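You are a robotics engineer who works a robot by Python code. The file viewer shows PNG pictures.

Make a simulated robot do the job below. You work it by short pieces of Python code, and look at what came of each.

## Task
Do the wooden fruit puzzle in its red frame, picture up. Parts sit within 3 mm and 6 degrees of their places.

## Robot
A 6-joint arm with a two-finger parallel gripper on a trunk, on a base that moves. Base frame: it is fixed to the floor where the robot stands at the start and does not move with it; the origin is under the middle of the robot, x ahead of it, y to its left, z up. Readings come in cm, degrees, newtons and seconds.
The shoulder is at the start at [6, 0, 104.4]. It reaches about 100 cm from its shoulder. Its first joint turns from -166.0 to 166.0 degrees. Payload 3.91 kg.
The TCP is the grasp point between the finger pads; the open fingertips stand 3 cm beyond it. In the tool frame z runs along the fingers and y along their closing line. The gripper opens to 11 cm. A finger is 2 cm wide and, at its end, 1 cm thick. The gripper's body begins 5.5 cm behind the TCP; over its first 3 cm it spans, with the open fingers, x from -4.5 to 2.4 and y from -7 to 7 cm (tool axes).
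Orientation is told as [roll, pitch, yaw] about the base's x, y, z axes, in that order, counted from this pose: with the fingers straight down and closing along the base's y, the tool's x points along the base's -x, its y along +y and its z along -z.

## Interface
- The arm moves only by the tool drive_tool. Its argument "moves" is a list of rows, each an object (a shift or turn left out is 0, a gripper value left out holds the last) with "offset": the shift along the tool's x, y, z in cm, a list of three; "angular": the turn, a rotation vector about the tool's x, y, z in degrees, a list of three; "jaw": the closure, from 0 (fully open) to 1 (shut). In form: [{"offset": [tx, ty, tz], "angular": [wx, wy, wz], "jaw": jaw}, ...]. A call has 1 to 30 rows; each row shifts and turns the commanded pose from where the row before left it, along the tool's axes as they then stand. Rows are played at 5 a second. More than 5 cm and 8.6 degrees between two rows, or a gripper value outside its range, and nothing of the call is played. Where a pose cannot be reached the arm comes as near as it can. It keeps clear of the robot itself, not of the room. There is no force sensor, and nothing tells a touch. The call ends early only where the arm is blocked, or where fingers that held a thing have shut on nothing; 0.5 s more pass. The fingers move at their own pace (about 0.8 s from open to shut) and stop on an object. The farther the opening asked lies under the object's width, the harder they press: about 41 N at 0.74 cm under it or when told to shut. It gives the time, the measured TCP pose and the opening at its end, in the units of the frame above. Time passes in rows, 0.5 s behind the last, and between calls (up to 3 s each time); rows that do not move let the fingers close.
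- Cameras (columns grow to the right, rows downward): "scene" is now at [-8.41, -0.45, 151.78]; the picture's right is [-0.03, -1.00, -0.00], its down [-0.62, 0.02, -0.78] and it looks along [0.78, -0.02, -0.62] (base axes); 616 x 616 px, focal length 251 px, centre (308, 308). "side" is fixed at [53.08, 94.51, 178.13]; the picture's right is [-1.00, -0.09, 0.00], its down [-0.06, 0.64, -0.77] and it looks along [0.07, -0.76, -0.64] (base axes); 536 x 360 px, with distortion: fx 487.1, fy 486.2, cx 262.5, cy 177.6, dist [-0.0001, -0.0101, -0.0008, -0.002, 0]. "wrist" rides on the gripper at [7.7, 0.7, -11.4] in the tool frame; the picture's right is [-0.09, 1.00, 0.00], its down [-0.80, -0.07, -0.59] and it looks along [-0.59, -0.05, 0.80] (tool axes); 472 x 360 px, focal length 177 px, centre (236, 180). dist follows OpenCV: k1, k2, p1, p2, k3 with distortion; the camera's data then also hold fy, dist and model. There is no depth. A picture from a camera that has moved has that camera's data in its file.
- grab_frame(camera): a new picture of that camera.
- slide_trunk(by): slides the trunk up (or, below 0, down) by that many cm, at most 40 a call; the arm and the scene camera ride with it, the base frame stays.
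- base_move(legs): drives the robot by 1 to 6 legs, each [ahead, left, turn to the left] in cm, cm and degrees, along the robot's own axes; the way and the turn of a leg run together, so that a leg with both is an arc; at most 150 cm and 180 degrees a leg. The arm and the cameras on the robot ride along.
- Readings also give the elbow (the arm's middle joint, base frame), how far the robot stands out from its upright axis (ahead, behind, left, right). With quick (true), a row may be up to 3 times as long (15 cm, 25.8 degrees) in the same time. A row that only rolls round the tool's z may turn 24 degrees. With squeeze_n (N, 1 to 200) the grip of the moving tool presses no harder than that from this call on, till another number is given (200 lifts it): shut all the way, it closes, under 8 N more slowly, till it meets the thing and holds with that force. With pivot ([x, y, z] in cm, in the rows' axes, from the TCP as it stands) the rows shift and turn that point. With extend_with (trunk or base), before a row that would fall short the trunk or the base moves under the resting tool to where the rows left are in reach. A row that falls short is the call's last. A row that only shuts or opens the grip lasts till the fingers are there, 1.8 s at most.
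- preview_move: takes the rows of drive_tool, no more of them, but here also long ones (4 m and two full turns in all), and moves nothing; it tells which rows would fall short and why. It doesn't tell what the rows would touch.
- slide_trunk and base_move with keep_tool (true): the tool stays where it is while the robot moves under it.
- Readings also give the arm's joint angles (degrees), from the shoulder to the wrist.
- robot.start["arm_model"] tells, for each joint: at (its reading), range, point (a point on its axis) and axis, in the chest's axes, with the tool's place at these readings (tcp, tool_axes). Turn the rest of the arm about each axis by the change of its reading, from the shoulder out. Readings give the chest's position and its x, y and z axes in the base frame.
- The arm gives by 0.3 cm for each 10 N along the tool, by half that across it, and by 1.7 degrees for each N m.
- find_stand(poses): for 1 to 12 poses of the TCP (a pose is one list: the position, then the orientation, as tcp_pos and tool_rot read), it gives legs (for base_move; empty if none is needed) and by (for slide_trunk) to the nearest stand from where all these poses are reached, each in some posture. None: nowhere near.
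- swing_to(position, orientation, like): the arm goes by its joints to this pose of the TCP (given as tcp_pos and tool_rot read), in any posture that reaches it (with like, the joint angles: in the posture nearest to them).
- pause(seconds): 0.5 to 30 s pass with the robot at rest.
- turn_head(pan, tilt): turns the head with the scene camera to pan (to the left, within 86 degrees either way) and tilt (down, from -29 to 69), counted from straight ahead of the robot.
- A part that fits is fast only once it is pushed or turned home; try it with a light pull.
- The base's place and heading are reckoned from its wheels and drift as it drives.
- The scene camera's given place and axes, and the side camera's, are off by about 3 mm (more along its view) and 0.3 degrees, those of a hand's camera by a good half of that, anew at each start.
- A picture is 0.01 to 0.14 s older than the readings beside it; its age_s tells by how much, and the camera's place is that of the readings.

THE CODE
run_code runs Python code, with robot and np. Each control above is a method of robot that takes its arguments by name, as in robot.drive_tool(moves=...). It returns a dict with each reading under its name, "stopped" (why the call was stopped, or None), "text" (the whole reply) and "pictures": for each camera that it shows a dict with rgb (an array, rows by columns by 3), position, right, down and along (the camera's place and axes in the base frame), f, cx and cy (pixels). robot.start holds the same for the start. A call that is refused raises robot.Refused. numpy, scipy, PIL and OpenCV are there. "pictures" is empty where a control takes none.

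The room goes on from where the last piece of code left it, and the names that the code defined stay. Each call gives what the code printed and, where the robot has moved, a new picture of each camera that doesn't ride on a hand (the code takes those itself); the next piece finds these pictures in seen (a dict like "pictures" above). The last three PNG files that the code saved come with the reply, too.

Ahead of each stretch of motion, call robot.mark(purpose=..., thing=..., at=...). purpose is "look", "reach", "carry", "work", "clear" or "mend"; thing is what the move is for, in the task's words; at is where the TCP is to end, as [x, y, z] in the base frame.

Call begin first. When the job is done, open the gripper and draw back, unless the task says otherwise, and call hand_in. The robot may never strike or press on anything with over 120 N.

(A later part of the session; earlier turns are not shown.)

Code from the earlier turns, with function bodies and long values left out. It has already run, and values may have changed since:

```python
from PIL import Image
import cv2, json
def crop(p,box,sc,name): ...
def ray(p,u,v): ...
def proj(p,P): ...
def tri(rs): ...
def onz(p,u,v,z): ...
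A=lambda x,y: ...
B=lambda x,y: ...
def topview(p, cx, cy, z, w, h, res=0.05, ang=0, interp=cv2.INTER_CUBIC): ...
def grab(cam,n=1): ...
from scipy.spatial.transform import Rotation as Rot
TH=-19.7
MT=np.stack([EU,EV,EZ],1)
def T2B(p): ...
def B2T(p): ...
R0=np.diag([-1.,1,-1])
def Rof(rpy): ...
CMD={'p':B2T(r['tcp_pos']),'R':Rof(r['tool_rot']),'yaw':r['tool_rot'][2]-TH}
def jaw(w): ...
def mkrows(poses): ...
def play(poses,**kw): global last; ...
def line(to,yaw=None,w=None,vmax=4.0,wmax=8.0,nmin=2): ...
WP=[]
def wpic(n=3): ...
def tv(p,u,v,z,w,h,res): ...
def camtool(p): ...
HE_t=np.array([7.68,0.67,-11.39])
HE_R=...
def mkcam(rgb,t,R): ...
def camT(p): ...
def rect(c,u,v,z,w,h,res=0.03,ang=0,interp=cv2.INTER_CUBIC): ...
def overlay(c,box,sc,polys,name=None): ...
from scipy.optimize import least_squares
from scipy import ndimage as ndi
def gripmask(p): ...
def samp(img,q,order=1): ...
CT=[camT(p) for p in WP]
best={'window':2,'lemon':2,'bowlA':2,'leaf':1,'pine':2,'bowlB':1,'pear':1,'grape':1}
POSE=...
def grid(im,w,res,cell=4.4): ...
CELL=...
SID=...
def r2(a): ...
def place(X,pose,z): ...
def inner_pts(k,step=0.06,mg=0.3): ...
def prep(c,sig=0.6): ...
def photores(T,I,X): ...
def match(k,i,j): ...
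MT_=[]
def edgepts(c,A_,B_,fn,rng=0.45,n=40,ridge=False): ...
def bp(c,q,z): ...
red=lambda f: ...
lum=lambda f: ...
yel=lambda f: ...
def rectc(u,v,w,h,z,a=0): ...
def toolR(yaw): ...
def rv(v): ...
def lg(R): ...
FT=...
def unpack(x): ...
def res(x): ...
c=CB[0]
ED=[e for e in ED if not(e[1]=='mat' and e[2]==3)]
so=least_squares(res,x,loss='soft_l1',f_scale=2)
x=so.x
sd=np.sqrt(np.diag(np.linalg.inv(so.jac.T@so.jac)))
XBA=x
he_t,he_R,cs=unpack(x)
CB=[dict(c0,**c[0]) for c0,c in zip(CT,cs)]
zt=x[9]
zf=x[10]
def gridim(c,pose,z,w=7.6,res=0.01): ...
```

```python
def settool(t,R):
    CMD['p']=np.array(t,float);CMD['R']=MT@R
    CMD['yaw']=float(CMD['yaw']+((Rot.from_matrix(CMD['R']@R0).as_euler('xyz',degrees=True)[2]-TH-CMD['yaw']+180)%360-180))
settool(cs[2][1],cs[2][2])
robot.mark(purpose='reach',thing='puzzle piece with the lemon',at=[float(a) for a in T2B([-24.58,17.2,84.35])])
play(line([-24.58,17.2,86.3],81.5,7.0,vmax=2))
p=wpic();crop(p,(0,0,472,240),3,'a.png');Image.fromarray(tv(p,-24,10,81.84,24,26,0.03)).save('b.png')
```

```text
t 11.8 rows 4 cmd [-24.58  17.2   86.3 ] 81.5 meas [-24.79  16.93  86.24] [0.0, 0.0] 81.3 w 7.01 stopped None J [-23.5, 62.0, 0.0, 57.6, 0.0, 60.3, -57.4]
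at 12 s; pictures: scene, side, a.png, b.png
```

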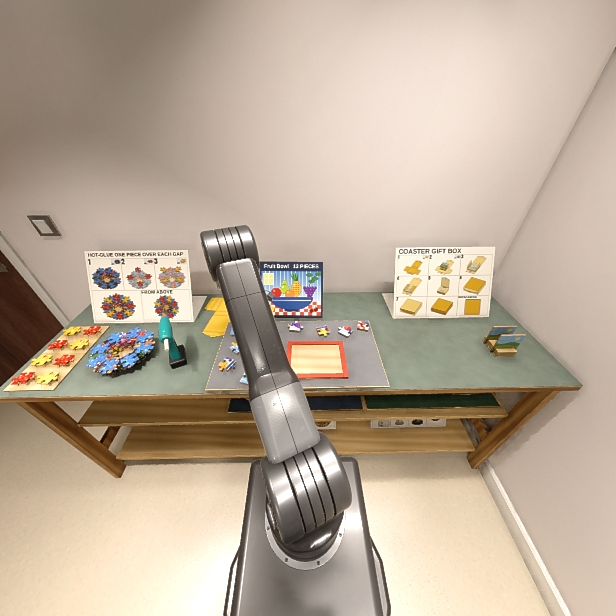

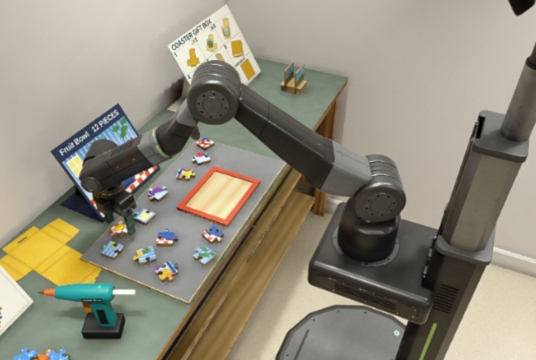

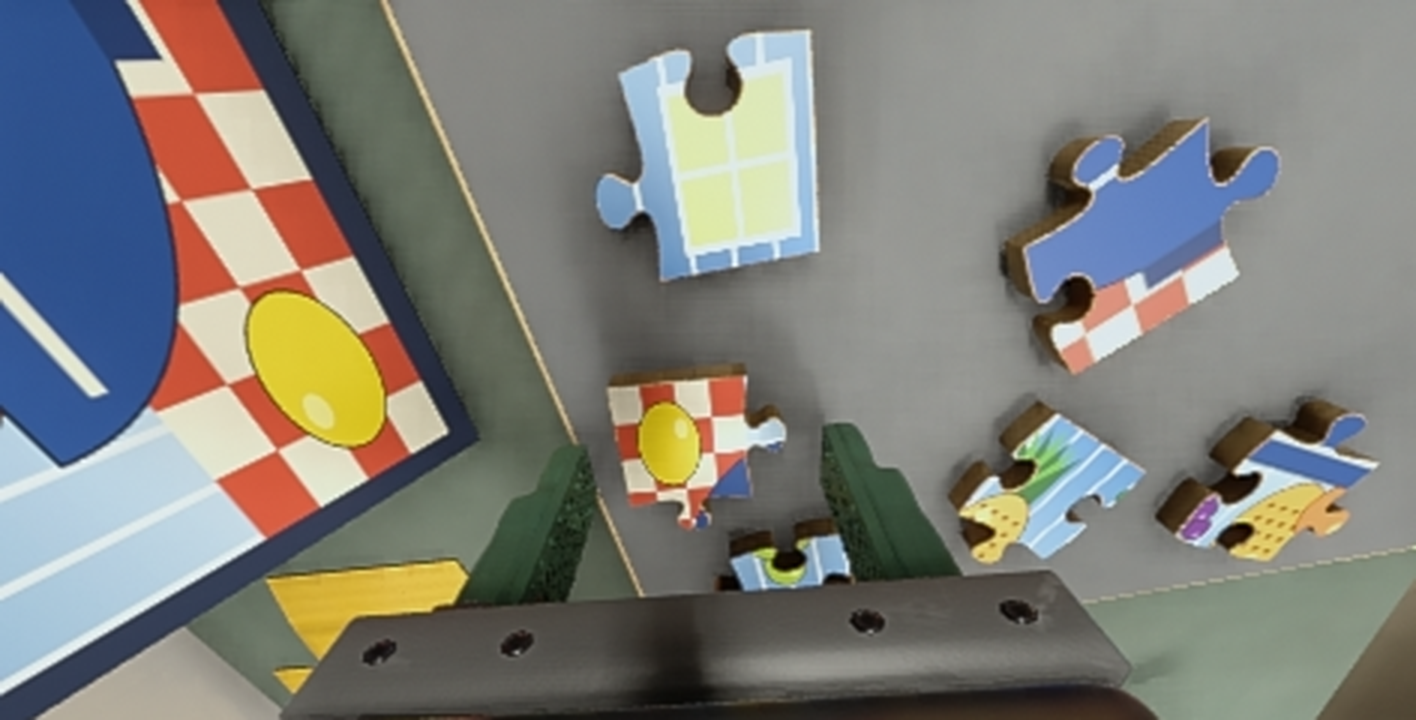

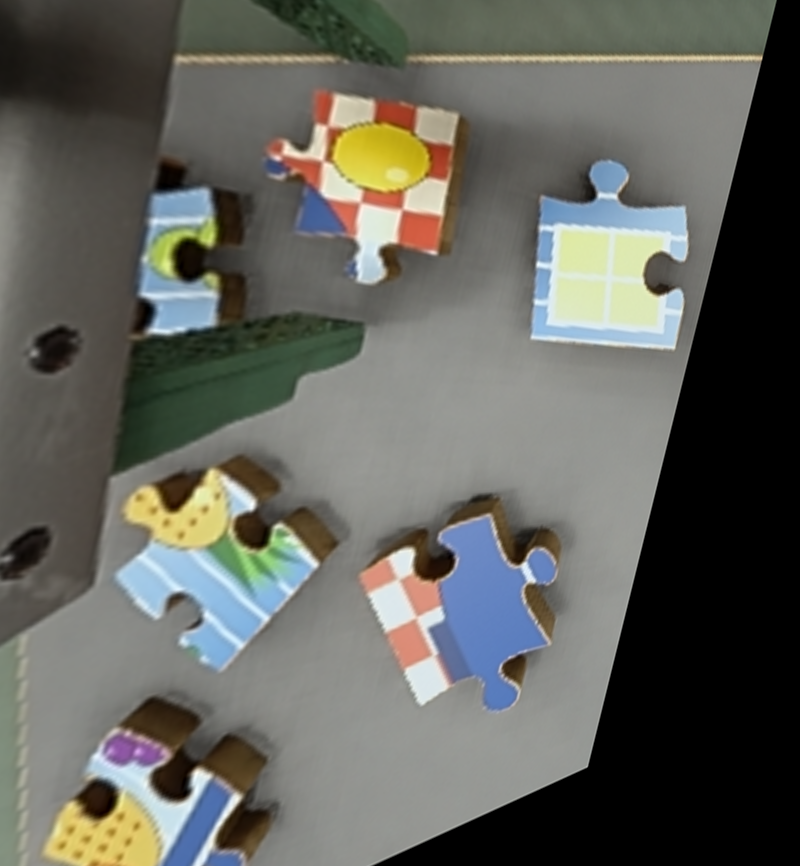

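```python
from scipy.interpolate import CubicSpline
HALF=2.165
def side_curve(sd,par,n=70):
    if sd==0:
        s_=np.linspace(-HALF,HALF,40);return np.stack([np.full(40,HALF),s_],1)
    b,kh,kw,ln=par;cl=2.2-HALF
    cp=np.array([(2.2,0),(1.65,-.07),(1.1,-.135),(.65,-.15),(.42,-.03),(.37,.13),(.47,.36),(.61,.68),(.44,1.02),(0,1.15)])
    cp=np.vstack([cp*[-1,1],cp[-2::-1]]);wt=np.interp(abs(cp[:,0]),[0,.7,2.2],[1,1,0])
    s_=cp[:,0]*(1+kw*wt)+b*wt+ln*np.clip(cp[:,1],0,None);nn=np.where(cp[:,1]>0,cp[:,1]*(1+kh),cp[:,1])
    P=np.stack([2.2+sd*nn,s_],1);t=np.r_[0,np.cumsum(np.linalg.norm(np.diff(cp,axis=0),axis=1))]
    sp=CubicSpline(t,P);tt=np.linspace(cl,t[-1]-cl,n);d=sp(tt,1);d/=np.linalg.norm(d,axis=1)[:,None]
    return sp(tt)-cl*np.stack([d[:,1],-d[:,0]],1)
SH={k:np.zeros((4,4)) for k in CELL}
def outline(k,sh=None,normals=False):
    sh=SH[k] if sh is None else sh
    L=[side_curve(SID[k][i],sh[i])@r2(90*i).T for i in range(4)]
    if not normals: return np.vstack(L)
    N=[];U=[]
    for P in L:
        d=np.gradient(P,axis=0);d/=np.linalg.norm(d,axis=1)[:,None];N.append(np.stack([d[:,1],-d[:,0]],1));u=np.ones(len(P),bool);u[:2]=u[-2:]=False;U.append(u)
    return np.vstack(L),np.vstack(N),np.concatenate(U)
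def fit_outline(c,k,pose,z,shape=True,rngs=(.35,.25,.2,.16,.16,.16),scale=True,mask=None):
    pose=np.array(pose,float);sh=SH[k].copy();sc=0.;img=c['rgb'].astype(np.float32);mask=c['mask'] if mask is None else mask
    for rng in rngs:
        P,N,U=outline(k,sh,True);P=P*(1+sc);ts=np.linspace(-rng,rng,25)
        q=proj(c,place(P[:,None]+ts[None,:,None]*N[:,None],pose,z));I=samp(img,q,3);U=U&(samp(mask,q).min(1)>.99)
        G=np.gradient(I,axis=1);dirn=I[:,:5].mean(1)-I[:,-5:].mean(1);con=np.linalg.norm(dirn,axis=1);g=np.clip(-(G*dirn[:,None]).sum(-1)/(con[:,None]+1e-6),0,None)
        wv=np.clip(g-.5*g.max(1,keepdims=True),0,None);d=(wv@ts)/(wv.sum(1)+1e-9);U&=con>25
        Wd=place(P+d[:,None]*N,pose,z)[:,:2];Nw=N@r2(pose[2]).T
        def rs(x):
            s2=x[4:].reshape(4,4) if shape else sh
            e=((place(outline(k,s2)*(1+x[3]),x[:3],z)[:,:2]-Wd)*Nw).sum(1)[U]/.025
            return np.r_[e,x[3]/(.02 if scale else 1e-5),(x[4:].reshape(4,4)/[.3,.1,.1,.05]).ravel() if shape else []]
        so=least_squares(rs,np.r_[pose,sc,sh.ravel() if shape else []],loss='soft_l1');pose=so.x[:3];sc=so.x[3]
        if shape: sh=so.x[4:].reshape(4,4)
    return pose,sc,sh,np.median(abs(so.fun[:U.sum()]))*.025,int(U.sum())
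def show_piece(c,k,pose,z,sc=0,res=0.02,w=7.6):
    im=rect(c,pose[0],pose[1],z,w,w,res,pose[2]).copy();P=outline(k)*(1+sc);n=im.shape[0]
    cv2.polylines(im,[((np.stack([n/2+P[:,0]/res,n/2-P[:,1]/res],1)-.5)*16).astype(np.int32)],True,(255,0,255),1,cv2.LINE_AA,4);return im
def tile(ims,nc):
    ims=list(ims)+[np.zeros_like(ims[0])]*(-len(ims)%nc);return np.vstack([np.hstack(ims[i:i+nc]) for i in range(0,len(ims),nc)])
G={'he':XBA[:6].copy(),'mat':81.84,'rim':81.53,'in':82.24,'fr':np.array([-.25,.43,-.2,21.2,16.8,17.75,13.35])}
def setpose(c,t,R):
    c['t']=np.array(t);c['R']=R;Rc=R@rv(G['he'][3:])@HE_R
    c.update(position=t+R@(HE_t+G['he'][:3]),right=Rc[:,0],down=Rc[:,1],along=Rc[:,2])
def newcam(p):
    c=prep(camT(p));Ra=MT.T@Rof(p['rot']);Rb=Rot.from_matrix(np.stack([c['right'],c['down'],c['along']],1)@HE_R.T).as_matrix()
    R=rv(lg(Rb@Ra.T)/2)@Ra;c['t0']=(B2T(p['tcp'])+c['position']-R@HE_t)/2;c['R0']=R;setpose(c,c['t0'],R);c['obs']={};c['ed']=[];return c
CS=[newcam(p) for p in WP]
for c,q in zip(CS,cs): setpose(c,q[1],q[2])
POSE['lemon']=[-24.59,17.8,171.5];POSE['pinetop']=[-29.45,6.0,227];POSE['peartop']=[-31.4,15.2,92];POSE['apple']=[12.3,13.9,48]
best.update(window=3,lemon=3,bowlA=3,pinetop=3,peartop=0,apple=0)
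ims=[];FO={}
for k in POSE:
    c=CS[best[k]];pose,sc,sh,e,n=fit_outline(c,k,POSE[k],G['mat']);SH[k]=sh;FO[k]=pose
    print(k,pose,round(sc,4),round(e,3),n,[sh[i].round(2).tolist() for i in range(4) if SID[k][i]]);ims.append(show_piece(c,k,pose,G['mat'],sc))
Image.fromarray(tile(ims,4)).save('a.png')
```

```text
window [-17.754  14.73   86.085] -0.0021 0.008 204 [[0.18, 0.03, 0.02, 0.02], [0.08, -0.05, 0.02, 0.0]]
lemon [-24.707  17.667 171.75 ] 0.0043 0.02 203 [[0.04, -0.39, -0.11, -0.1], [0.13, -0.04, -0.13, 0.13]]
bowlA [-22.272   4.645 -64.729] 0.0064 0.012 233 [[0.17, -0.02, -0.04, -0.06], [0.07, -0.03, 0.01, 0.02], [-0.01, -0.0, -0.02, 0.0]]
leaf [ -22.828   -7.82  -105.8  ] 0.0018 0.015 204 [[-0.12, -0.05, 0.02, -0.05], [-0.18, -0.01, 0.04, -0.06]]
pine [-31.431  -1.657  60.66 ] 0.0094 0.018 253 [[-0.11, 0.05, -0.0, 0.01], [-0.03, 0.01, -0.04, 0.02], [0.21, -0.26, -0.02, -0.44], [0.18, -0.14, -0.0, 0.03]]
bowlB [ -15.427   -5.838 -111.9  ] 0.0038 0.017 233 [[0.09, 0.01, -0.0, -0.04], [0.12, -0.07, -0.61, -0.05], [-0.13, 0.02, -0.01, 0.01]]
pear [  3.097  14.672 196.051] -0.0196 0.023 249 [[0.12, -0.06, -0.02, 0.05], [0.04, 0.03, 0.04, -0.01], [0.11, 0.13, 0.08, 0.06], [-0.14, -0.11, -0.02, 0.01]]
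grape [ -8.039  16.867 -99.155] 0.0017 0.016 229 [[0.23, -0.04, 0.06, -0.02], [0.09, 0.04, 0.01, 0.04], [-0.14, -0.03, 0.02, -0.0]]
pinetop [-29.401   5.812 228.059] 0.0084 0.01 205 [[0.12, -0.05, -0.04, -0.0], [0.01, -0.04, -0.06, -0.03], [0.07, 0.01, 0.05, -0.03]]
peartop [-31.592  15.088  91.898] 0.0239 0.019 233 [[0.07, -0.6, -0.1, -0.17], [-0.12, -0.0, -0.07, -0.06], [-0.02, -0.02, -0.11, -0.06]]
apple [12.207 13.976 51.199] 0.0013 0.02 167 [[-0.1, -0.01, -0.06, -0.2], [-0.08, -0.05, 0.05, -0.02], [0.2, -0.03, 0.48, 0.08]]
at 12 s; pictures: a.png
```

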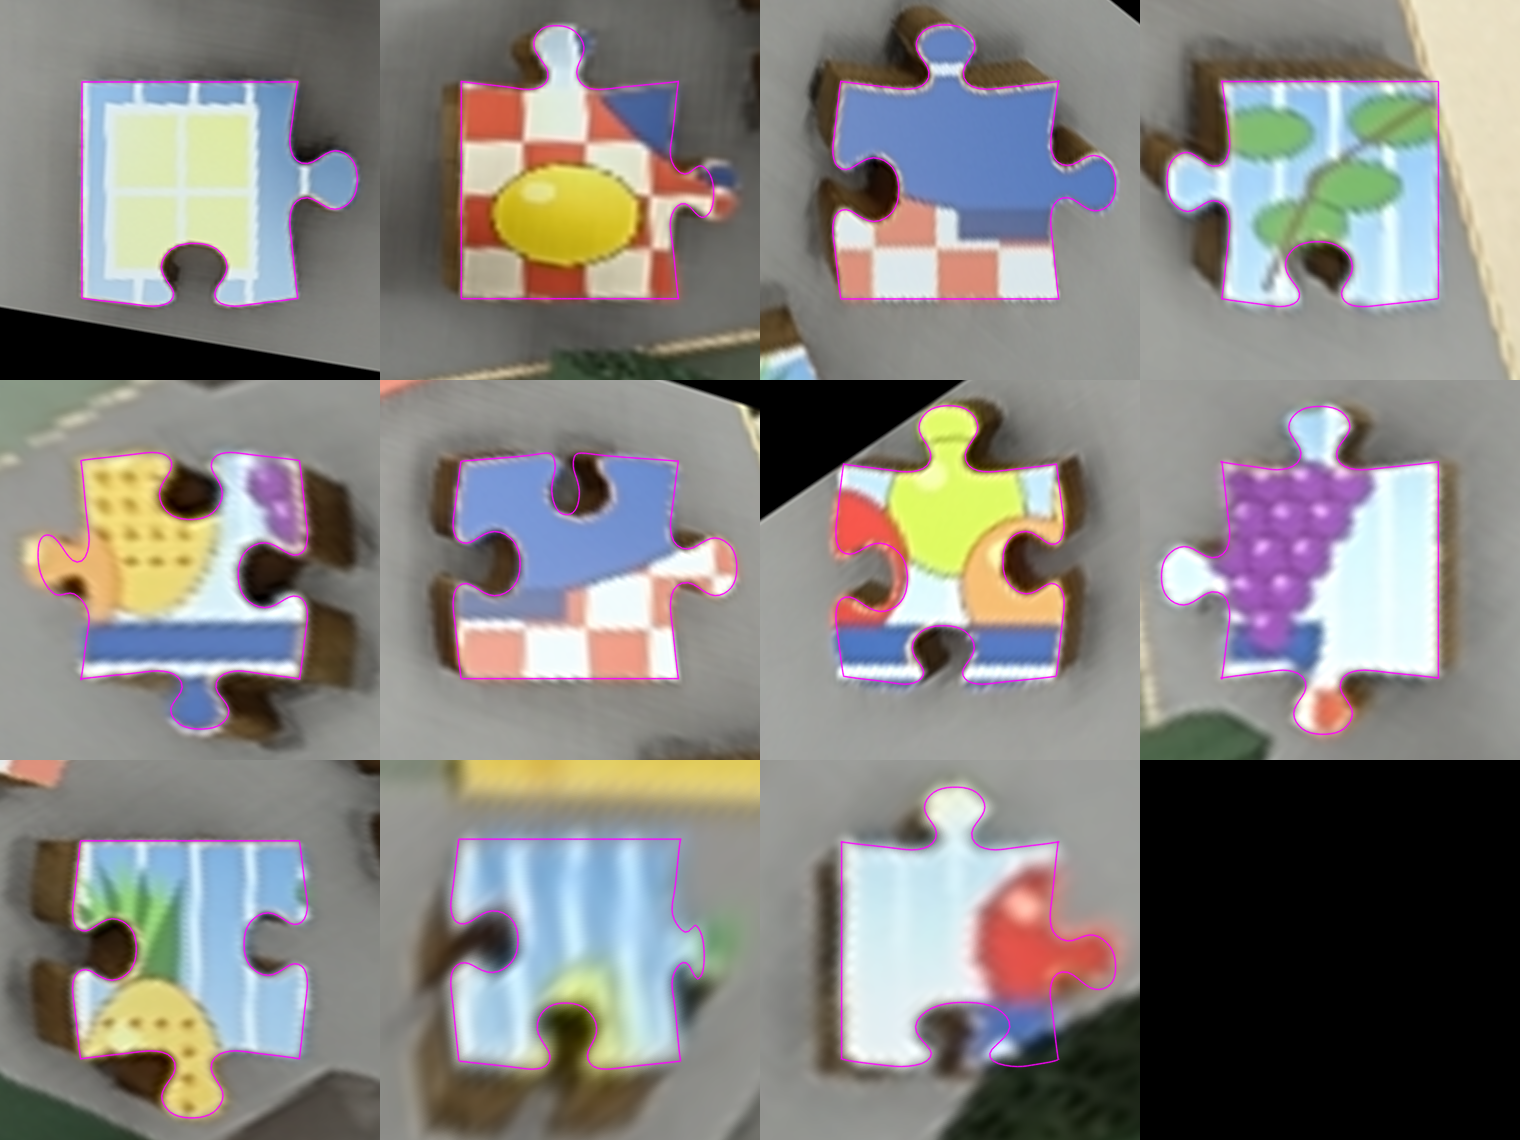

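```python
NAME={v:k for k,v in CELL.items()};DIRS=[(0,1),(-1,0),(0,-1),(1,0)]
def nb(k,i): r_,c_=CELL[k];return NAME.get((r_+DIRS[i][0],c_+DIRS[i][1]))
def setedge(k,i,b,kh=0,kw=0): SH[k][i]=[b,kh,kw,0];SH[nb(k,i)][(i+2)%4]=[-b,kh,kw,0]
for a in[('window',0,.19,.03,.02),('window',3,.08,-.05,.02),('bowlA',0,.14),('bowlA',1,.08),('bowlA',2,-.01),('lemon',1,.13),('leaf',2,-.14),('leaf',3,-.21),('pine',0,-.11),('pine',1,-.04),('pear',0,.14),('pine',3,.18),('bowlB',0,.07),('pear',2,.15),('grape',3,-.14),('pinetop',2,0)]: setedge(*a)
def fit_outline(c,k,pose,z,shape=True,rngs=(.2,.16,.16,.16),scale=True,mask=None):
    pose=np.array(pose,float);sh=SH[k].copy();sh0=sh.copy();sc=0.;img=ndi.spline_filter1d(ndi.spline_filter1d(c['rgb'].astype(float),3,0),3,1);mask=c['mask'] if mask is None else mask
    for rng in rngs:
        P,N,U=outline(k,sh,True);P=P*(1+sc);ts=np.linspace(-rng,rng,25)
        q=proj(c,place(P[:,None]+ts[None,:,None]*N[:,None],pose,z));U=U&(samp(mask,q).min(1)>.99)
        I=np.stack([ndi.map_coordinates(img[...,j],[q[...,1]-.5,q[...,0]-.5],order=3,prefilter=False,mode='mirror') for j in range(3)],-1)
        Gd=np.gradient(I,axis=1);dirn=I[:,:5].mean(1)-I[:,-5:].mean(1);con=np.linalg.norm(dirn,axis=1);g=np.clip(-(Gd*dirn[:,None]).sum(-1)/(con[:,None]+1e-6),0,None)
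        wv=np.clip(g-.5*g.max(1,keepdims=True),0,None);d=(wv@ts)/(wv.sum(1)+1e-9);U&=con>25
        Wd=place(P+d[:,None]*N,pose,z)[:,:2];Nw=N@r2(pose[2]).T
        def rs(x):
            s2=x[4:].reshape(4,4) if shape else sh
            e=((place(outline(k,s2)*(1+x[3]),x[:3],z)[:,:2]-Wd)*Nw).sum(1)[U]/.03
            e=np.sign(e)*np.sqrt(np.log1p(e*e))*.6
            return np.r_[e,x[3]/(.02 if scale else 1e-5),((x[4:].reshape(4,4)-sh0)/[.05,.03,.025,.015]).ravel() if shape else []]
        so=least_squares(rs,np.r_[pose,sc,sh.ravel() if shape else []]);pose=so.x[:3];sc=so.x[3]
        if shape: sh=so.x[4:].reshape(4,4)
    return pose,sc,sh,np.median(abs(so.fun[:U.sum()]))*.05,int(U.sum())
def inner_pts(k,mg=0.2,step=0.07):
    m=np.zeros((800,800),np.uint8);P=outline(k);cv2.fillPoly(m,[np.round(P*100+400).astype(np.int32)],1);D=cv2.distanceTransform(m,cv2.DIST_L2,5)/100
    g=np.arange(-3.5,3.5,step);X=np.stack(np.meshgrid(g,g),-1).reshape(-1,2);ij=np.round(X*100+400).astype(int)
    return X[D[ij[:,1],ij[:,0]]>mg]
TPL={};OBJ={}
def make_tpl(k,c,pose,z,**kw):
    pose,sc,sh,e,n=fit_outline(c,k,pose,z,**kw);SH[k]=sh;X=inner_pts(k);q=proj(c,place(X,pose,z));ok=samp(c['mask'],q)>.99
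    TPL[k]={'X':X[ok],'fl':samp(c['fl'],q[ok]),'fl2':samp(c['fl2'],q[ok]),'s':0.}
    print('tpl',k,pose,'sc',round(sc,4),'err',round(e,3),n,[sh[i].round(2).tolist() for i in range(4) if SID[k][i]]);return pose,show_piece(c,k,pose,z,sc)
def tmatch(c,k,pose,z,mask=None,search=0,minfrac=.55,free_scale=True):
    t=TPL[k];X=t['X'];pose=np.array(pose,float);mask=cv2.erode(c['mask'] if mask is None else mask,np.ones((3,3)))
    if ((place(X[:1],pose,z)-c['position'])@c['along'])[0]<4: return None
    ok=samp(mask,proj(c,place(X,pose,z)))>.99
    if ok.mean()<minfrac: return None
    if search:
        Xs=X[ok][::5];Ts=t['fl2'][ok][::5];Ts=Ts-Ts.mean(0);bst=(-9,None)
        for du in np.arange(-search,search+.01,.15):
            for dv in np.arange(-search,search+.01,.15):
                I=samp(c['fl2'],proj(c,place(Xs,pose+[du,dv,0],z)));I=I-I.mean(0);s_=(I*Ts).sum()/np.sqrt((I*I).sum()*(Ts*Ts).sum()+1e-6)
                if s_>bst[0]: bst=(s_,pose+[du,dv,0])
        pose=bst[1]
    x=np.zeros(4);fs=1. if free_scale else 0.
    W=lambda x,X:place(X*(1+t['s']+fs*x[3]*.5),pose+x[:3]*[1,1,30],z)
    for key,st in(('fl2',3),('fl',1)):
        ok=samp(mask,proj(c,W(x,X)))>.99
        if ok.mean()<minfrac: return None
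        Xs=X[ok][::st];T=t[key][ok][::st]
        Q=[np.linalg.qr(np.column_stack([T,T[:,j]**2/255,np.ones(len(T)),Xs,Xs*T[:,j:j+1]/255]))[0] for j in range(3)]
        def f(x):
            I=samp(c[key],proj(c,W(x-10,Xs))).astype(float);return np.concatenate([I[:,j]-Q[j]@(Q[j].T@I[:,j]) for j in range(3)])/(I.std(0).mean()+1e-6)
        so=least_squares(f,x+10,diff_step=5e-4,loss='soft_l1',f_scale=.2,max_nfev=25);x=so.x-10
    Xs=X[ok];m=Xs.mean(0);sd=Xs.std(0);X4=m+np.array([[1,1],[1,-1],[-1,-1],[-1,1]])*sd
    return {'pose':pose+x[:3]*[1,1,30],'sc':fs*x[3]*.5,'err':float(np.sqrt(np.mean(so.fun**2))),'X':X4,'q':proj(c,W(x,X4)),'frac':ok.mean()}
ims=[]
for k in POSE:
    pose,im=make_tpl(k,CS[best[k]],FO[k],G['mat']);ims.append(im);OBJ[k]={'k':k,'pose':pose,'lvl':'mat','from':2 if k=='lemon' else 0,'to':999}
Image.fromarray(tile(ims,4)).save('a.png')
def observe(i,only=None,search=.3,verbose=True):
    c=CS[i]
    for n,o in OBJ.items():
        if not(o['from']<=i<=o['to']) or (only and o['k'] not in only): continue
        c['obs'].pop(n,None)
        m=tmatch(c,o['k'],o['pose'],G[o['lvl']],mask=c.get('wmask'),search=search)
        if m is None: continue
        good=m['err']<.33 and abs(m['sc'])<.04
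        if verbose: print(' ',i,n,m['pose']-o['pose'],'sc %.3f err %.2f frac %.2f'%(m['sc'],m['err'],m['frac']),'' if good else 'BAD')
        if good: c['obs'][n]=m
import time;t0=time.time()
for i in range(4): observe(i)
print(time.time()-t0)
```

```text
tpl window [-17.754  14.731  86.088] sc -0.002 err 0.008 204 [[0.19, 0.03, 0.02, 0.0], [0.08, -0.05, 0.02, -0.0]]
tpl lemon [-24.704  17.666 171.746] sc 0.0033 err 0.016 201 [[0.02, -0.0, 0.01, -0.0], [0.15, -0.01, -0.02, 0.0]]
tpl bowlA [-22.272   4.645 -64.708] sc 0.0057 err 0.011 234 [[0.15, -0.02, -0.01, -0.0], [0.08, -0.01, 0.0, 0.0], [-0.01, -0.0, -0.01, 0.0]]
tpl leaf [ -22.832   -7.822 -105.865] sc 0.0022 err 0.015 204 [[-0.15, -0.04, 0.01, -0.01], [-0.21, -0.01, 0.01, -0.0]]
tpl pine [-31.437  -1.662  60.773] sc 0.0083 err 0.017 262 [[-0.12, 0.03, -0.0, 0.0], [-0.03, 0.01, -0.01, 0.0], [-0.18, -0.03, -0.03, -0.0], [0.19, -0.02, -0.0, 0.0]]
tpl bowlB [ -15.435   -5.838 -111.936] sc 0.0014 err 0.014 234 [[0.08, 0.01, 0.0, -0.0], [-0.18, -0.05, -0.03, -0.0], [-0.13, 0.01, -0.0, 0.0]]
tpl pear [  3.09   14.702 196.049] sc -0.0114 err 0.019 249 [[0.16, -0.03, -0.01, 0.0], [0.04, 0.04, 0.04, -0.02], [0.11, 0.0, 0.0, 0.0], [-0.13, -0.05, -0.01, -0.0]]
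tpl grape [ -8.037  16.876 -99.126] sc 0.0037 err 0.015 229 [[0.21, -0.01, 0.02, 0.0], [0.11, 0.02, 0.0, 0.0], [-0.13, -0.02, 0.01, 0.0]]
tpl pinetop [-29.403   5.811 228.045] sc 0.0084 err 0.012 205 [[0.12, -0.04, -0.02, -0.0], [0.0, -0.03, -0.03, -0.0], [0.06, -0.0, 0.01, 0.0]]
tpl peartop [-31.591  15.078  92.218] sc 0.0219 err 0.02 213 [[0.04, -0.0, -0.0, -0.0], [-0.16, 0.01, -0.0, -0.0], [-0.02, -0.02, -0.11, -0.06]]
tpl apple [12.23  13.978 51.355] sc 0.0067 err 0.021 172 [[-0.17, -0.02, -0.0, -0.0], [-0.08, -0.05, 0.02, -0.0], [-0.06, -0.03, -0.01, 0.01]]
  0 bowlA [ 0.099  0.146 -0.099] sc -0.010 err 0.20 frac 1.00 
  0 leaf [-0.013 -0.008 -0.002] sc -0.001 err 0.15 frac 1.00 
  0 pine [-0.016  0.034 -0.375] sc -0.004 err 0.19 frac 0.97 
  0 bowlB [0.005 0.003 0.159] sc 0.002 err 0.13 frac 1.00 
  0 pear [-0.009  0.013  0.298] sc -0.023 err 0.23 frac 1.00 
  0 pinetop [ 0.111  0.176 -0.1  ] sc -0.016 err 0.20 frac 1.00 
  0 peartop [0. 0. 0.] sc 0.000 err 0.00 frac 1.00 
  0 apple [0. 0. 0.] sc 0.000 err 0.00 frac 0.96 
  1 window [0.097 0.07  0.032] sc -0.009 err 0.21 frac 1.00 
  1 leaf [0. 0. 0.] sc 0.000 err 0.00 frac 1.00 
  1 pine [ 0.042  0.021 -0.113] sc -0.009 err 0.14 frac 1.00 
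  1 bowlB [0. 0. 0.] sc 0.000 err 0.00 frac 1.00 
  1 pear [0. 0. 0.] sc 0.000 err 0.00 frac 1.00 
  1 grape [0. 0. 0.] sc 0.000 err 0.00 frac 1.00 
  2 window [ 0.089  0.113 -0.025] sc -0.004 err 0.19 frac 1.00 
  2 lemon [0.114 0.104 0.315] sc -0.009 err 0.21 frac 0.97 
  2 bowlA [ 0.092  0.146 -0.095] sc -0.005 err 0.05 frac 1.00 
  2 leaf [-0.008 -0.015 -0.092] sc 0.002 err 0.12 frac 0.64 
  2 pine [0. 0. 0.] sc 0.000 err 0.00 frac 1.00 
  3 window [0. 0. 0.] sc 0.000 err 0.00 frac 1.00 
  3 lemon [0. 0. 0.] sc 0.000 err 0.00 frac 1.00 
  3 bowlA [0. 0. 0.] sc 0.000 err 0.00 frac 1.00 
  3 pine [-0.106 -0.168  0.116] sc 0.003 err 0.07 frac 1.00 
  3 pinetop [0. 0. 0.] sc 0.000 err 0.00 frac 0.99 
0.6918301582336426
at 12 s; pictures: a.png
```

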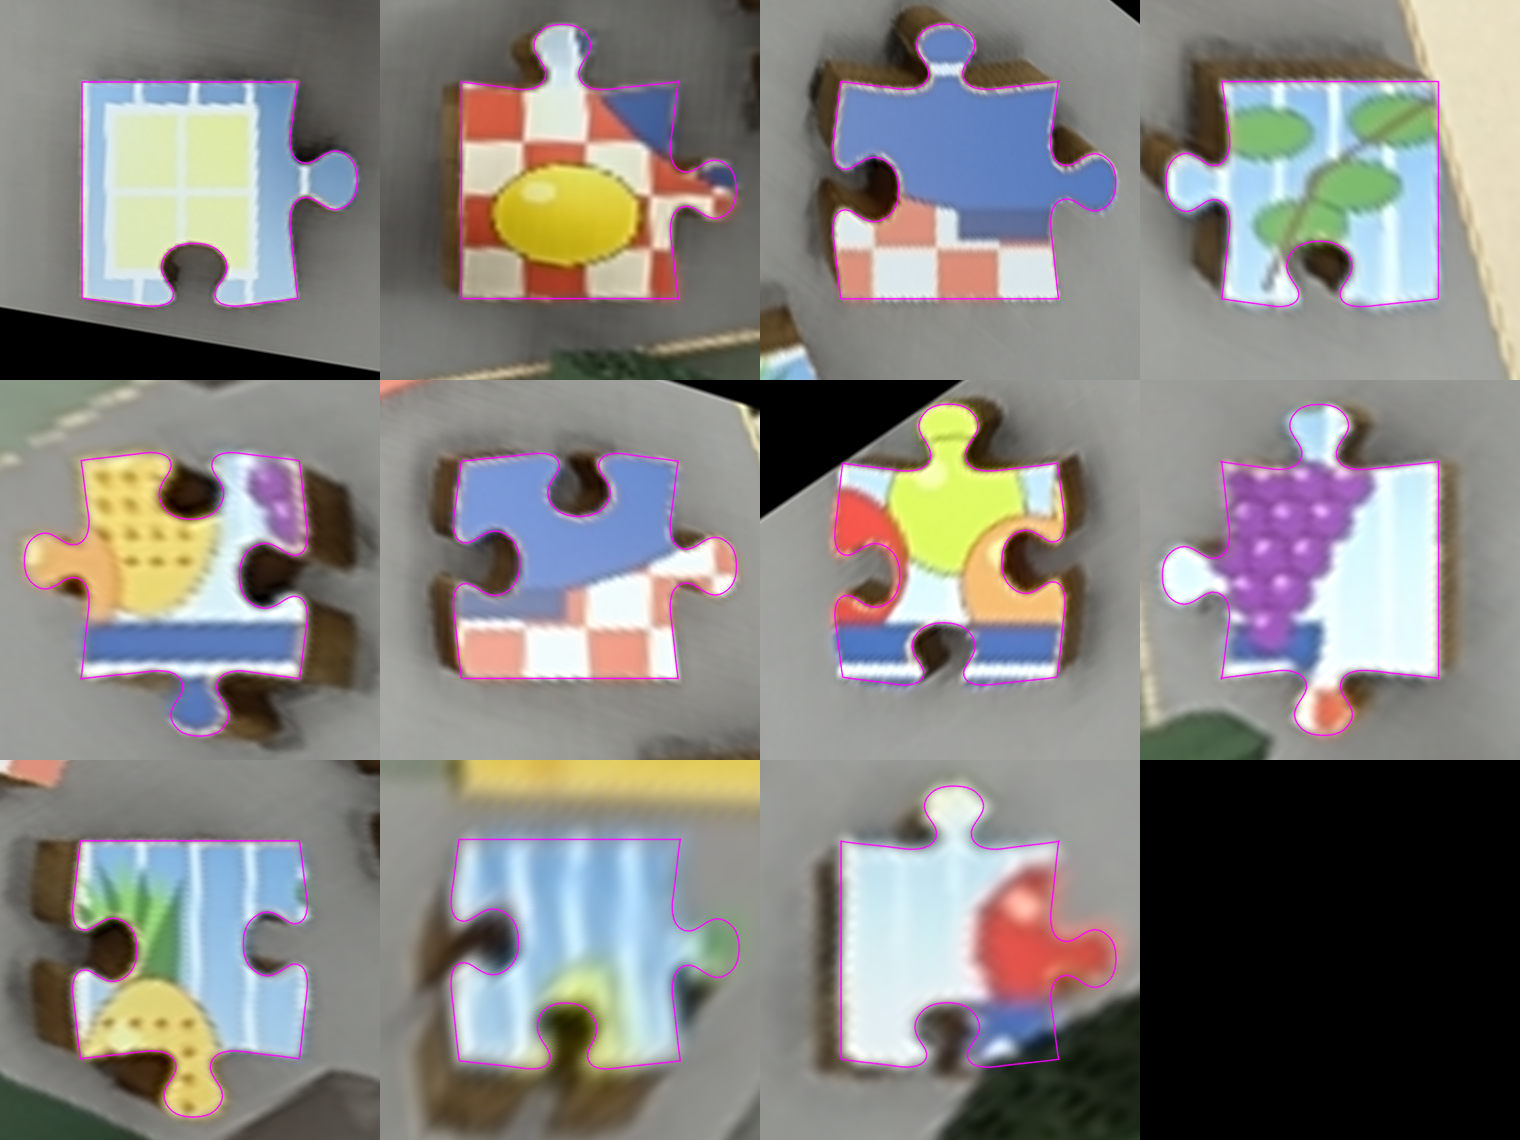

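```python
def frame_edges(i,rng=.3,verbose=True):
    c=CS[i];c['ed']=[];g=G['fr'];z=G['rim'];mask=c.get('wmask',c['mask']);mask=mask*c.get('pmask',1)
    for io in(0,1):
        Q=rectc(g[0],g[1],g[3+2*io],g[4+2*io],z,g[2])
        for e in range(4):
            A_,B_=Q[e],Q[(e+1)%4];L=np.linalg.norm(B_-A_);d=(B_-A_)/L;nr=np.array([d[1],-d[0],0])*(1 if io==0 else -1);ts=np.linspace(-rng,rng,41);out=[];ds=[]
            for t in np.arange(.8,L-.7,.8):
                P0_=A_+d*t;P=P0_+ts[:,None,None]*nr+np.linspace(-.4,.4,11)[None,:,None]*d
                if ((P-c['position'])@c['along']).min()<4: continue
                q=proj(c,P)
                if samp(mask,q).min()<.99: continue
                wall=((c['position']-P0_)@nr)/(c['position'][2]-z)*(.9 if io==0 else .5)
                if wall>0.01: continue
                I=samp(c['fl'],q).mean(1);dr=I[:6].mean(0)-I[-6:].mean(0)
                if np.linalg.norm(dr)<30 or I[:6].mean(0)[0]-I[:6].mean(0)[1]<35: continue
                gq=np.clip(-np.gradient(I@dr),0,None);wv=np.clip(gq-.35*gq.max(),0,None);dd=wv@ts/wv.sum()
                if abs(dd)<rng*.7: out.append(proj(c,P0_+nr*dd));ds.append(dd)
            if len(out)>1:
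                c['ed'].append((io,e,np.array(out)))
                if verbose: print('  edge',i,'oi'[io],'RTLB'[e],len(out),'%.3f %.3f'%(np.mean(ds),np.std(ds)))
def cam_res(c,prior=True):
    o=[]
    if prior: o+=[(c['t']-c['t0'])/.09,lg(c['R']@c['R0'].T)/.11]
    for n,m in c['obs'].items():
        ob=OBJ[n];e=proj(c,place(m['X'],ob['pose'],G[ob['lvl']]))-m['q'];mu=e.mean(0);o+=[mu/.1,(e-mu).ravel()/.25]
    g=G['fr']
    for io,e,q in c['ed']:
        Y=(bp(c,q,G['rim'])[:,:2]-g[:2])@r2(g[2]+90*e);o.append((Y[:,0]-g[3+2*io+e%2]/2)/.025)
    return np.concatenate(o)
def BA(pics=None,objs=None,glob=True,verbose=True):
    pics=list(range(len(CS))) if pics is None else list(pics)
    objs=[n for n in OBJ if any(n in CS[i]['obs'] for i in pics)] if objs is None else objs
    use=[i for i in range(len(CS)) if glob or i in pics or any(n in CS[i]['obs'] for n in objs)]
    ng=16 if glob else 0;N=ng+3*len(objs)+6*len(pics)
    def getg(): return np.r_[G['he'],G['mat'],G['rim'],G['in'],G['fr']]
    def setg(v):
        G.update({'he':v[:6].copy(),'mat':v[6],'rim':v[7],'in':v[8],'fr':v[9:].copy()})
        for i in use: setpose(CS[i],CS[i]['t'],CS[i]['R'])
    def gres():
        cam=mkcam(None,HE_t+G['he'][:3],rv(G['he'][3:])@HE_R)
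        return np.concatenate([G['he']/.18,[(G['in']-G['mat']-.4)/.15,(G['fr'][5]-17.75)/.1,(G['fr'][3]-G['fr'][5]-G['fr'][4]+G['fr'][6])/.01,(G['fr'][3]-G['fr'][4]-4.4)/.02]]+[(proj(cam,P)-q)/.4 for P,q in FT])
    for it in range(5):
        r0={i:cam_res(CS[i]) for i in use};r0['g']=gres();J={i:np.zeros((len(v),N)) for i,v in r0.items()};h=1e-4
        if glob:
            v=getg()
            for a in range(ng):
                v2=v.copy();v2[a]+=h;setg(v2)
                for i in use:J[i][:,a]=(cam_res(CS[i])-r0[i])/h
                J['g'][:,a]=(gres()-r0['g'])/h
            setg(v)
        for j,n in enumerate(objs):
            p0=OBJ[n]['pose'].copy()
            for a in range(3):
                OBJ[n]['pose']=p0+h*np.eye(3)[a]
                for i in use:
                    if n in CS[i]['obs']:J[i][:,ng+3*j+a]=(cam_res(CS[i])-r0[i])/h
            OBJ[n]['pose']=p0
        o0=ng+3*len(objs)
        for j,i in enumerate(pics):
            c=CS[i];t,R=c['t'].copy(),c['R'].copy()
            for a in range(6):
                d=h*np.eye(6)[a];setpose(c,t+d[:3],rv(d[3:])@R);J[i][:,o0+6*j+a]=(cam_res(c)-r0[i])/h
            setpose(c,t,R)
        Jm=np.vstack(list(J.values()));rr=np.concatenate(list(r0.values()));w=1/(1+(rr/2.5)**2)
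        Hm=Jm.T@(Jm*w[:,None])+1e-6*np.eye(N);dx=-np.linalg.solve(Hm,Jm.T@(w*rr))
        if glob:setg(getg()+dx[:ng])
        for j,n in enumerate(objs):OBJ[n]['pose']=OBJ[n]['pose']+dx[ng+3*j:ng+3*j+3]
        for j,i in enumerate(pics):
            d=dx[o0+6*j:o0+6*j+6];setpose(CS[i],CS[i]['t']+d[:3],rv(d[3:])@CS[i]['R'])
        if abs(dx).max()<2e-3:break
    if glob and verbose:
        Cv=np.linalg.inv(Hm);sd=np.sqrt(np.diag(Cv));print('G',G,'\n sd',sd[:16],'sd(mat-rim) %.3f'%np.sqrt(Cv[6,6]+Cv[7,7]-2*Cv[6,7]),'rms %.2f'%np.sqrt(np.mean(rr**2)))
def report(i):
    c=CS[i];e=cam_res(c)[6:];print('pic',i,'t',c['t'],'t-cmd',c['t']-c['cmd'],'rot-cmd',lg(c['R']@toolR(c['cyaw']).T),'t-read',c['t']-c['t0'],'r-read',lg(c['R']@c['R0'].T),'rms %.2f'%(np.sqrt(np.mean(e**2)) if len(e) else 0))
for i in range(4): frame_edges(i)
BA()
for i in range(4): report(i)
print(OBJ['lemon'])
```

```text
edge 0 o R 20 -0.046 0.023
  edge 0 o T 15 -0.034 0.009
  edge 0 o L 18 -0.004 0.009
  edge 0 o B 25 -0.079 0.008
  edge 0 i R 15 0.032 0.007
  edge 0 i B 21 0.056 0.007
  edge 1 o T 14 -0.068 0.007
  edge 1 o L 18 -0.056 0.007
G {'he': array([ 0.001,  0.077,  0.01 ,  0.03 ,  0.108, -0.116]), 'mat': np.float64(81.79799690761656), 'rim': np.float64(81.60060128300545), 'in': np.float64(82.19799690761964), 'fr': array([-0.274,  0.388, -0.291, 21.1  , 16.668, 17.696, 13.265])} 
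 sd [0.039 0.032 0.058 0.07  0.082 0.125 0.082 0.085 0.171 0.058 0.062 0.132 0.036 0.031 0.031 0.026] sd(mat-rim) 0.030 rms 0.34
pic 0 t [  7.672   0.687 100.948] t-cmd [-0.328 -0.313 -0.052] rot-cmd [-0.177 -0.021  0.013] t-read [-0.017 -0.075  0.066] r-read [ 0.009 -0.007  0.125] rms 0.39
pic 1 t [-12.404   9.733  95.488] t-cmd [-0.404 -0.267 -0.012] rot-cmd [-0.312  0.09   0.346] t-read [-0.058 -0.017 -0.003] r-read [-0.015  0.017  0.017] rms 0.20
pic 2 t [-23.304  14.536  89.563] t-cmd [-0.104  0.036  0.063] rot-cmd [-0.154 -0.23   0.21 ] t-read [ 0.013 -0.004 -0.007] r-read [ 0.041 -0.043  0.015] rms 0.19
pic 3 t [-24.689  17.065  86.23 ] t-cmd [-0.109 -0.135 -0.07 ] rot-cmd [-0.02  -0.031 -0.308] t-read [ 0.062  0.11  -0.054] r-read [ 0.005 -0.024 -0.059] rms 0.13
{'k': 'lemon', 'pose': array([-24.636,  17.774, 171.733]), 'lvl': 'mat', 'from': 2, 'to': 999}
at 12 s; pictures: none, as the robot has not moved
```

```python
def grip_geom(k,axis):
    # axis 0: across the piece's x, 1: across its y. Gives grip point in piece coordinates and the span
    P=outline(k);a=P[:,axis];g=np.zeros(2);g[axis]=(a.max()+a.min())/2;lat=[]
    for sd,j in((SID[k][axis],a.argmax()),(SID[k][axis+2],a.argmin())):
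        if sd>0: lat.append(P[j,1-axis])
    for i in(axis,axis+2):
        if SID[k][i]<0: lat.append((np.array([0,SH[k][i][0]])@r2(90*i).T)[1-axis])
    g[1-axis]=np.mean(lat) if lat else 0
    return g,a.max()-a.min()
DEPTH=0.48
def grasp_pose(k,pyaw,near):
    # pyaw: tool yaw when the piece lies upright
    axis=1 if abs(pyaw)==90 else 0;g,span=grip_geom(k,axis);po=OBJ[k]['pose']
    yaw=near+(po[2]+pyaw-near+180)%360-180
    return place(g,po,G['mat']+3-DEPTH),yaw,span
def mark(pu,thing,p): robot.mark(purpose=pu,thing=thing,at=[float(round(a,1)) for a in T2B(p[:3])])
def snap():
    CS.append(newcam(wpic()));return len(CS)-1
settool(CS[3]['t'],CS[3]['R'])
gp,gy,span=grasp_pose('lemon',-90,80);print(gp,gy,span)
mark('reach','puzzle piece with the lemon',gp)
play(line(gp,gy,None,vmax=1)+[list(gp)+[gy,0]],squeeze_n=15)
i=snap();observe(i);crop(CS[i],(100,60,380,220),5,'a.png')
```

```text
[-24.515  17.187  84.318] 81.73296543126293 5.469247029301284
t 14.5 rows 3 cmd [-24.52  17.19  84.32] 81.7 meas [-24.51  17.09  84.41] [0.1, 0.0] 81.7 w 5.33 stopped None J [-23.3, 63.6, 0.0, 57.7, 0.0, 58.6, -58.0]
  4 window [ 0.031 -0.091 -0.098] sc 0.003 err 0.10 frac 1.00 
  4 lemon [-0.022 -0.093  0.654] sc 0.004 err 0.23 frac 0.92 
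  4 bowlA [ 0.002 -0.131  0.216] sc 0.004 err 0.04 frac 1.00 
  4 pine [-0.039 -0.164  0.147] sc 0.008 err 0.09 frac 0.97 
  4 pinetop [-0.026 -0.131 -0.055] sc 0.004 err 0.07 frac 0.83
at 15 s; pictures: scene, side, a.png
```

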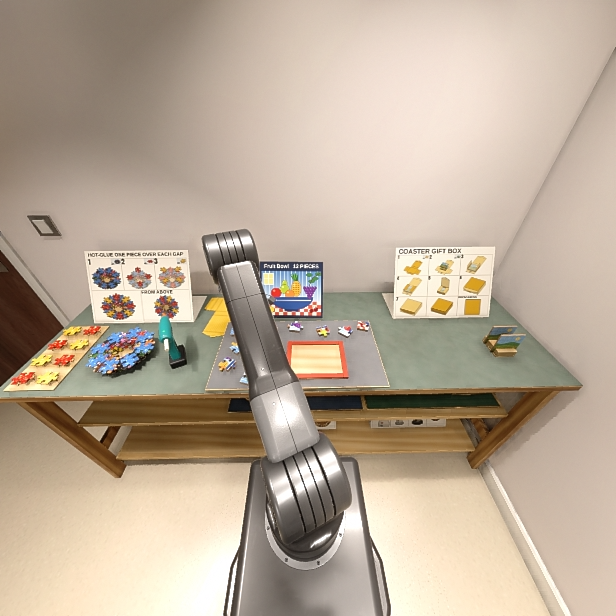

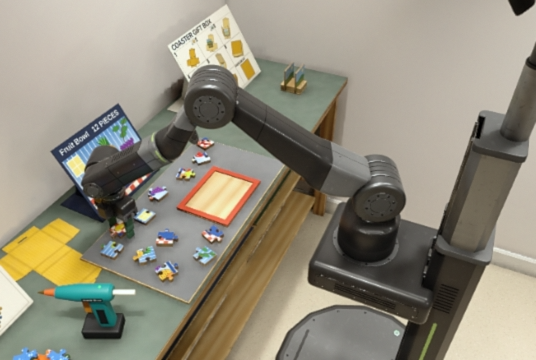

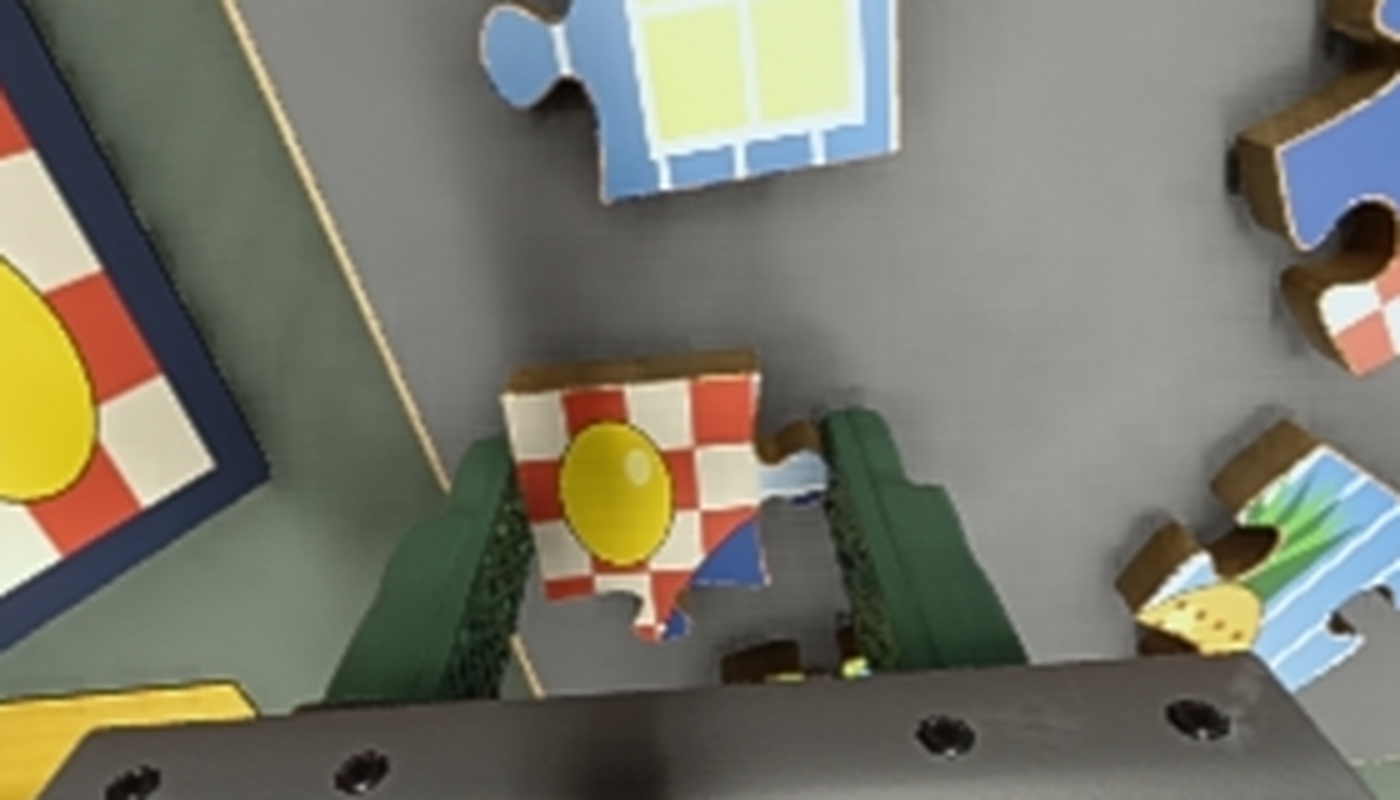

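```python
HELD={}
def cellpose(k):
    r_,c_=CELL[k];g=G['fr'];return np.r_[place(np.array([(c_-1.5)*4.4,(1-r_)*4.4]),g[:3],0)[:2],g[2]]
def after_grasp(k,i):
    c=CS[i];OBJ[k]['to']=i-1;c['obs'].pop(k,None);frame_edges(i,verbose=False);BA([i],[],False);report(i)
    m=tmatch(c,k,OBJ[k]['pose'],G['mat'],search=.3,free_scale=False)
    po,sc,sh,e,n=fit_outline(c,k,m['pose'],G['mat'],shape=False,rngs=(.16,.16))
    print('held tpl',m['pose']-OBJ[k]['pose'],'%.2f'%m['err'],'outline',po-OBJ[k]['pose'],'sc %.4f e %.3f'%(sc,e))
    po=(po+m['pose'])/2
    HELD.clear();HELD.update(k=k,i=i,p=c['R'].T@(np.r_[po[:2],G['mat']]-c['t']),R=c['R'].T@rv([0,0,po[2]]))
    X=inner_pts(k,.12);q=proj(c,place(X,po,G['mat']));ok=samp(c['mask'],q)>.99
    HELD.update(X=X[ok],fl=samp(c['fl'],q[ok]));print('in tool',HELD['p'])
    return show_piece(c,k,po,G['mat'])
def tool_for(pose,ztop):
    R=rv([0,0,pose[2]])@HELD['R'].T;yaw=Rot.from_matrix(MT@R@R0).as_euler('xyz',degrees=True)[2]-TH
    yaw=HELD['pyaw']+(yaw-HELD['pyaw']+180)%360-180
    return np.r_[pose[:2],ztop]-toolR(yaw)@HELD['p'],yaw
def arc(to,yaw,zc,w=None,lift=1.8,w0=None):
    p0=CMD['p'].copy();y0=CMD['yaw'];to=np.array(to,float);D=np.linalg.norm((to-p0)[:2])
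    ps=[[p0[0],p0[1],p0[2]+lift*f,y0,w0] for f in(.4,1)] if lift else []
    for n in range(4,29):
        k=np.arange(n)+.5;v=np.minimum(1,np.minimum(k/1.2,(n-k)/1.6));sN=np.cumsum(v)/v.sum();d=v.max()/v.sum()
        if d*D<=4.4 and d*abs(yaw-y0)<=8.4:break
    z0=p0[2]+lift
    for j,t in enumerate(sN):
        up=min(1,(j+1)/2.5);dn=min(1,(n-1-j)/3.);z=zc+(z0-zc)*(1-up)**2+(to[2]-zc)*(1-dn)**1.5
        ps.append(list((p0+(to-p0)*t)[:2])+[z,y0+(yaw-y0)*t,w])
    return ps
def heldmask(c):
    m=np.ones((360,472),np.uint8);P=outline(HELD['k'])
    for dz in np.linspace(0,-1.2,7):
        W_=c['t']+(HELD['p']+np.c_[P,np.full(len(P),dz)]@HELD['R'].T)@c['R'].T;cv2.fillPoly(m,[np.round(proj(c,W_)-.5).astype(np.int32)],0)
    return cv2.erode(m,np.ones((3,3)))
def piecesmask(c,i):
    m=np.ones((360,472),np.uint8)
    for o in OBJ.values():
        if o['from']<=i<=o['to']:
            for dz in np.linspace(0,-.7 if o['lvl']=='in' else -1.2,5):
                W_=place(outline(o['k']),o['pose'],G[o['lvl']]+dz)
                if ((W_-c['position'])@c['along']).min()>2: cv2.fillPoly(m,[np.round(proj(c,W_)-.5).astype(np.int32)],0)
    return cv2.erode(m,np.ones((3,3)))
def slip(c,dof=6):
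    X=HELD['X'];T=HELD['fl'];X3=np.c_[X,np.zeros(len(X))]
    Q=[np.linalg.qr(np.column_stack([T,T[:,j]**2/255,np.ones(len(T)),X,X*T[:,j:j+1]/255]))[0] for j in range(3)]
    M=np.ones(6) if dof==6 else np.array([1,1,0,0,0,1.])
    def f(x):
        x=(x-10)*M;W_=c['t']+(HELD['p']+(x[:3]+X3@rv(x[3:]*30).T)@HELD['R'].T)@c['R'].T
        I=samp(c['fl'],proj(c,W_)).astype(float);return np.concatenate([I[:,j]-Q[j]@(Q[j].T@I[:,j]) for j in range(3)])/I.std(0).mean()
    so=least_squares(f,np.full(6,10.),diff_step=3e-4,loss='soft_l1',f_scale=.1);x=(so.x-10)*M;return np.r_[x[:3],x[3:]*30],np.sqrt(np.mean(so.fun**2))
def locate(held=False,verbose=True,free=True):
    i=snap();c=CS[i]
    if held: c['wmask']=c['mask']*heldmask(c);print('slip6',*slip(c),'slip3',slip(c,3)[0])
    c['pmask']=piecesmask(c,i)
    observe(i,verbose=False);frame_edges(i,.45,False);BA([i],[],False);c['pmask']=piecesmask(c,i);observe(i,search=0.15,verbose=verbose);frame_edges(i,.25,verbose);BA([i],None if free else [],False);report(i);settool(c['t'],c['R']);return i
def heldpose(c):
    p=c['t']+c['R']@HELD['p'];R=c['R']@HELD['R'];return p,np.degrees(np.arctan2(R[1,0],R[0,0])),lg(R)
im=after_grasp('lemon',4);HELD['pyaw']=-90
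tp,ty=tool_for(cellpose('lemon'),G['rim']+1.2+.5)
mark('carry','puzzle piece with the lemon',tool_for(cellpose('lemon'),G['in'])[0])
settool(CS[4]['t'],CS[4]['R'])
ps=arc(tp,ty,88.5);print(robot.preview_move(moves=mkrows(ps))['text'])
play(ps)
i=locate(True);print(heldpose(CS[i]),cellpose('lemon'))
crop(CS[i],(0,0,472,240),3,'a.png');Image.fromarray(im).save('b.png')
```

```text
pic 4 t [-24.543  17.151  84.324] t-cmd [-0.028 -0.036  0.006] rot-cmd [-0.048 -0.055 -0.044] t-read [-0.033  0.086 -0.054] r-read [ 0.021 -0.041  0.013] rms 0.24
held tpl [-0.024 -0.016  0.674] 0.23 outline [-0.004 -0.012  0.255] sc -0.0034 e 0.017
in tool [-0.197 -0.589  2.526]
every row is in reach
t 19.8 rows 24 cmd [-7.08 -3.39 85.83] -90.8 meas [-6.98 -3.39 85.62] [0.2, -0.1] -90.6 w 5.33 stopped None J [-12.0, 43.0, 0.0, 104.5, -0.1, 32.3, 103.1]
slip6 [ 0.073 -0.016 -0.146 -0.559 -0.519 -0.179] 0.20980681402192553 slip3 [-0.01  -0.005  0.     0.     0.    -0.113]
  5 bowlB [ 0.08  -0.015 -0.105] sc 0.009 err 0.17 frac 0.96 
  5 pear [-0.    -0.007 -0.093] sc -0.003 err 0.12 frac 0.69 
  edge 5 o T 10 0.004 0.003
  edge 5 o B 4 0.017 0.007
  edge 5 i L 10 -0.007 0.004
pic 5 t [-7.114 -3.208 85.665] t-cmd [-0.029  0.179 -0.162] rot-cmd [ 0.311 -0.092  0.304] t-read [-0.242  0.191  0.006] r-read [ 0.076 -0.016  0.127] rms 1.96
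(array([-6.918, -3.785, 83.136]), np.float64(0.01208658946471008), array([ 0.271, -0.152,  0.012])) [-6.896 -3.979 -0.291]
at 20 s; pictures: scene, side, a.png, b.png
```

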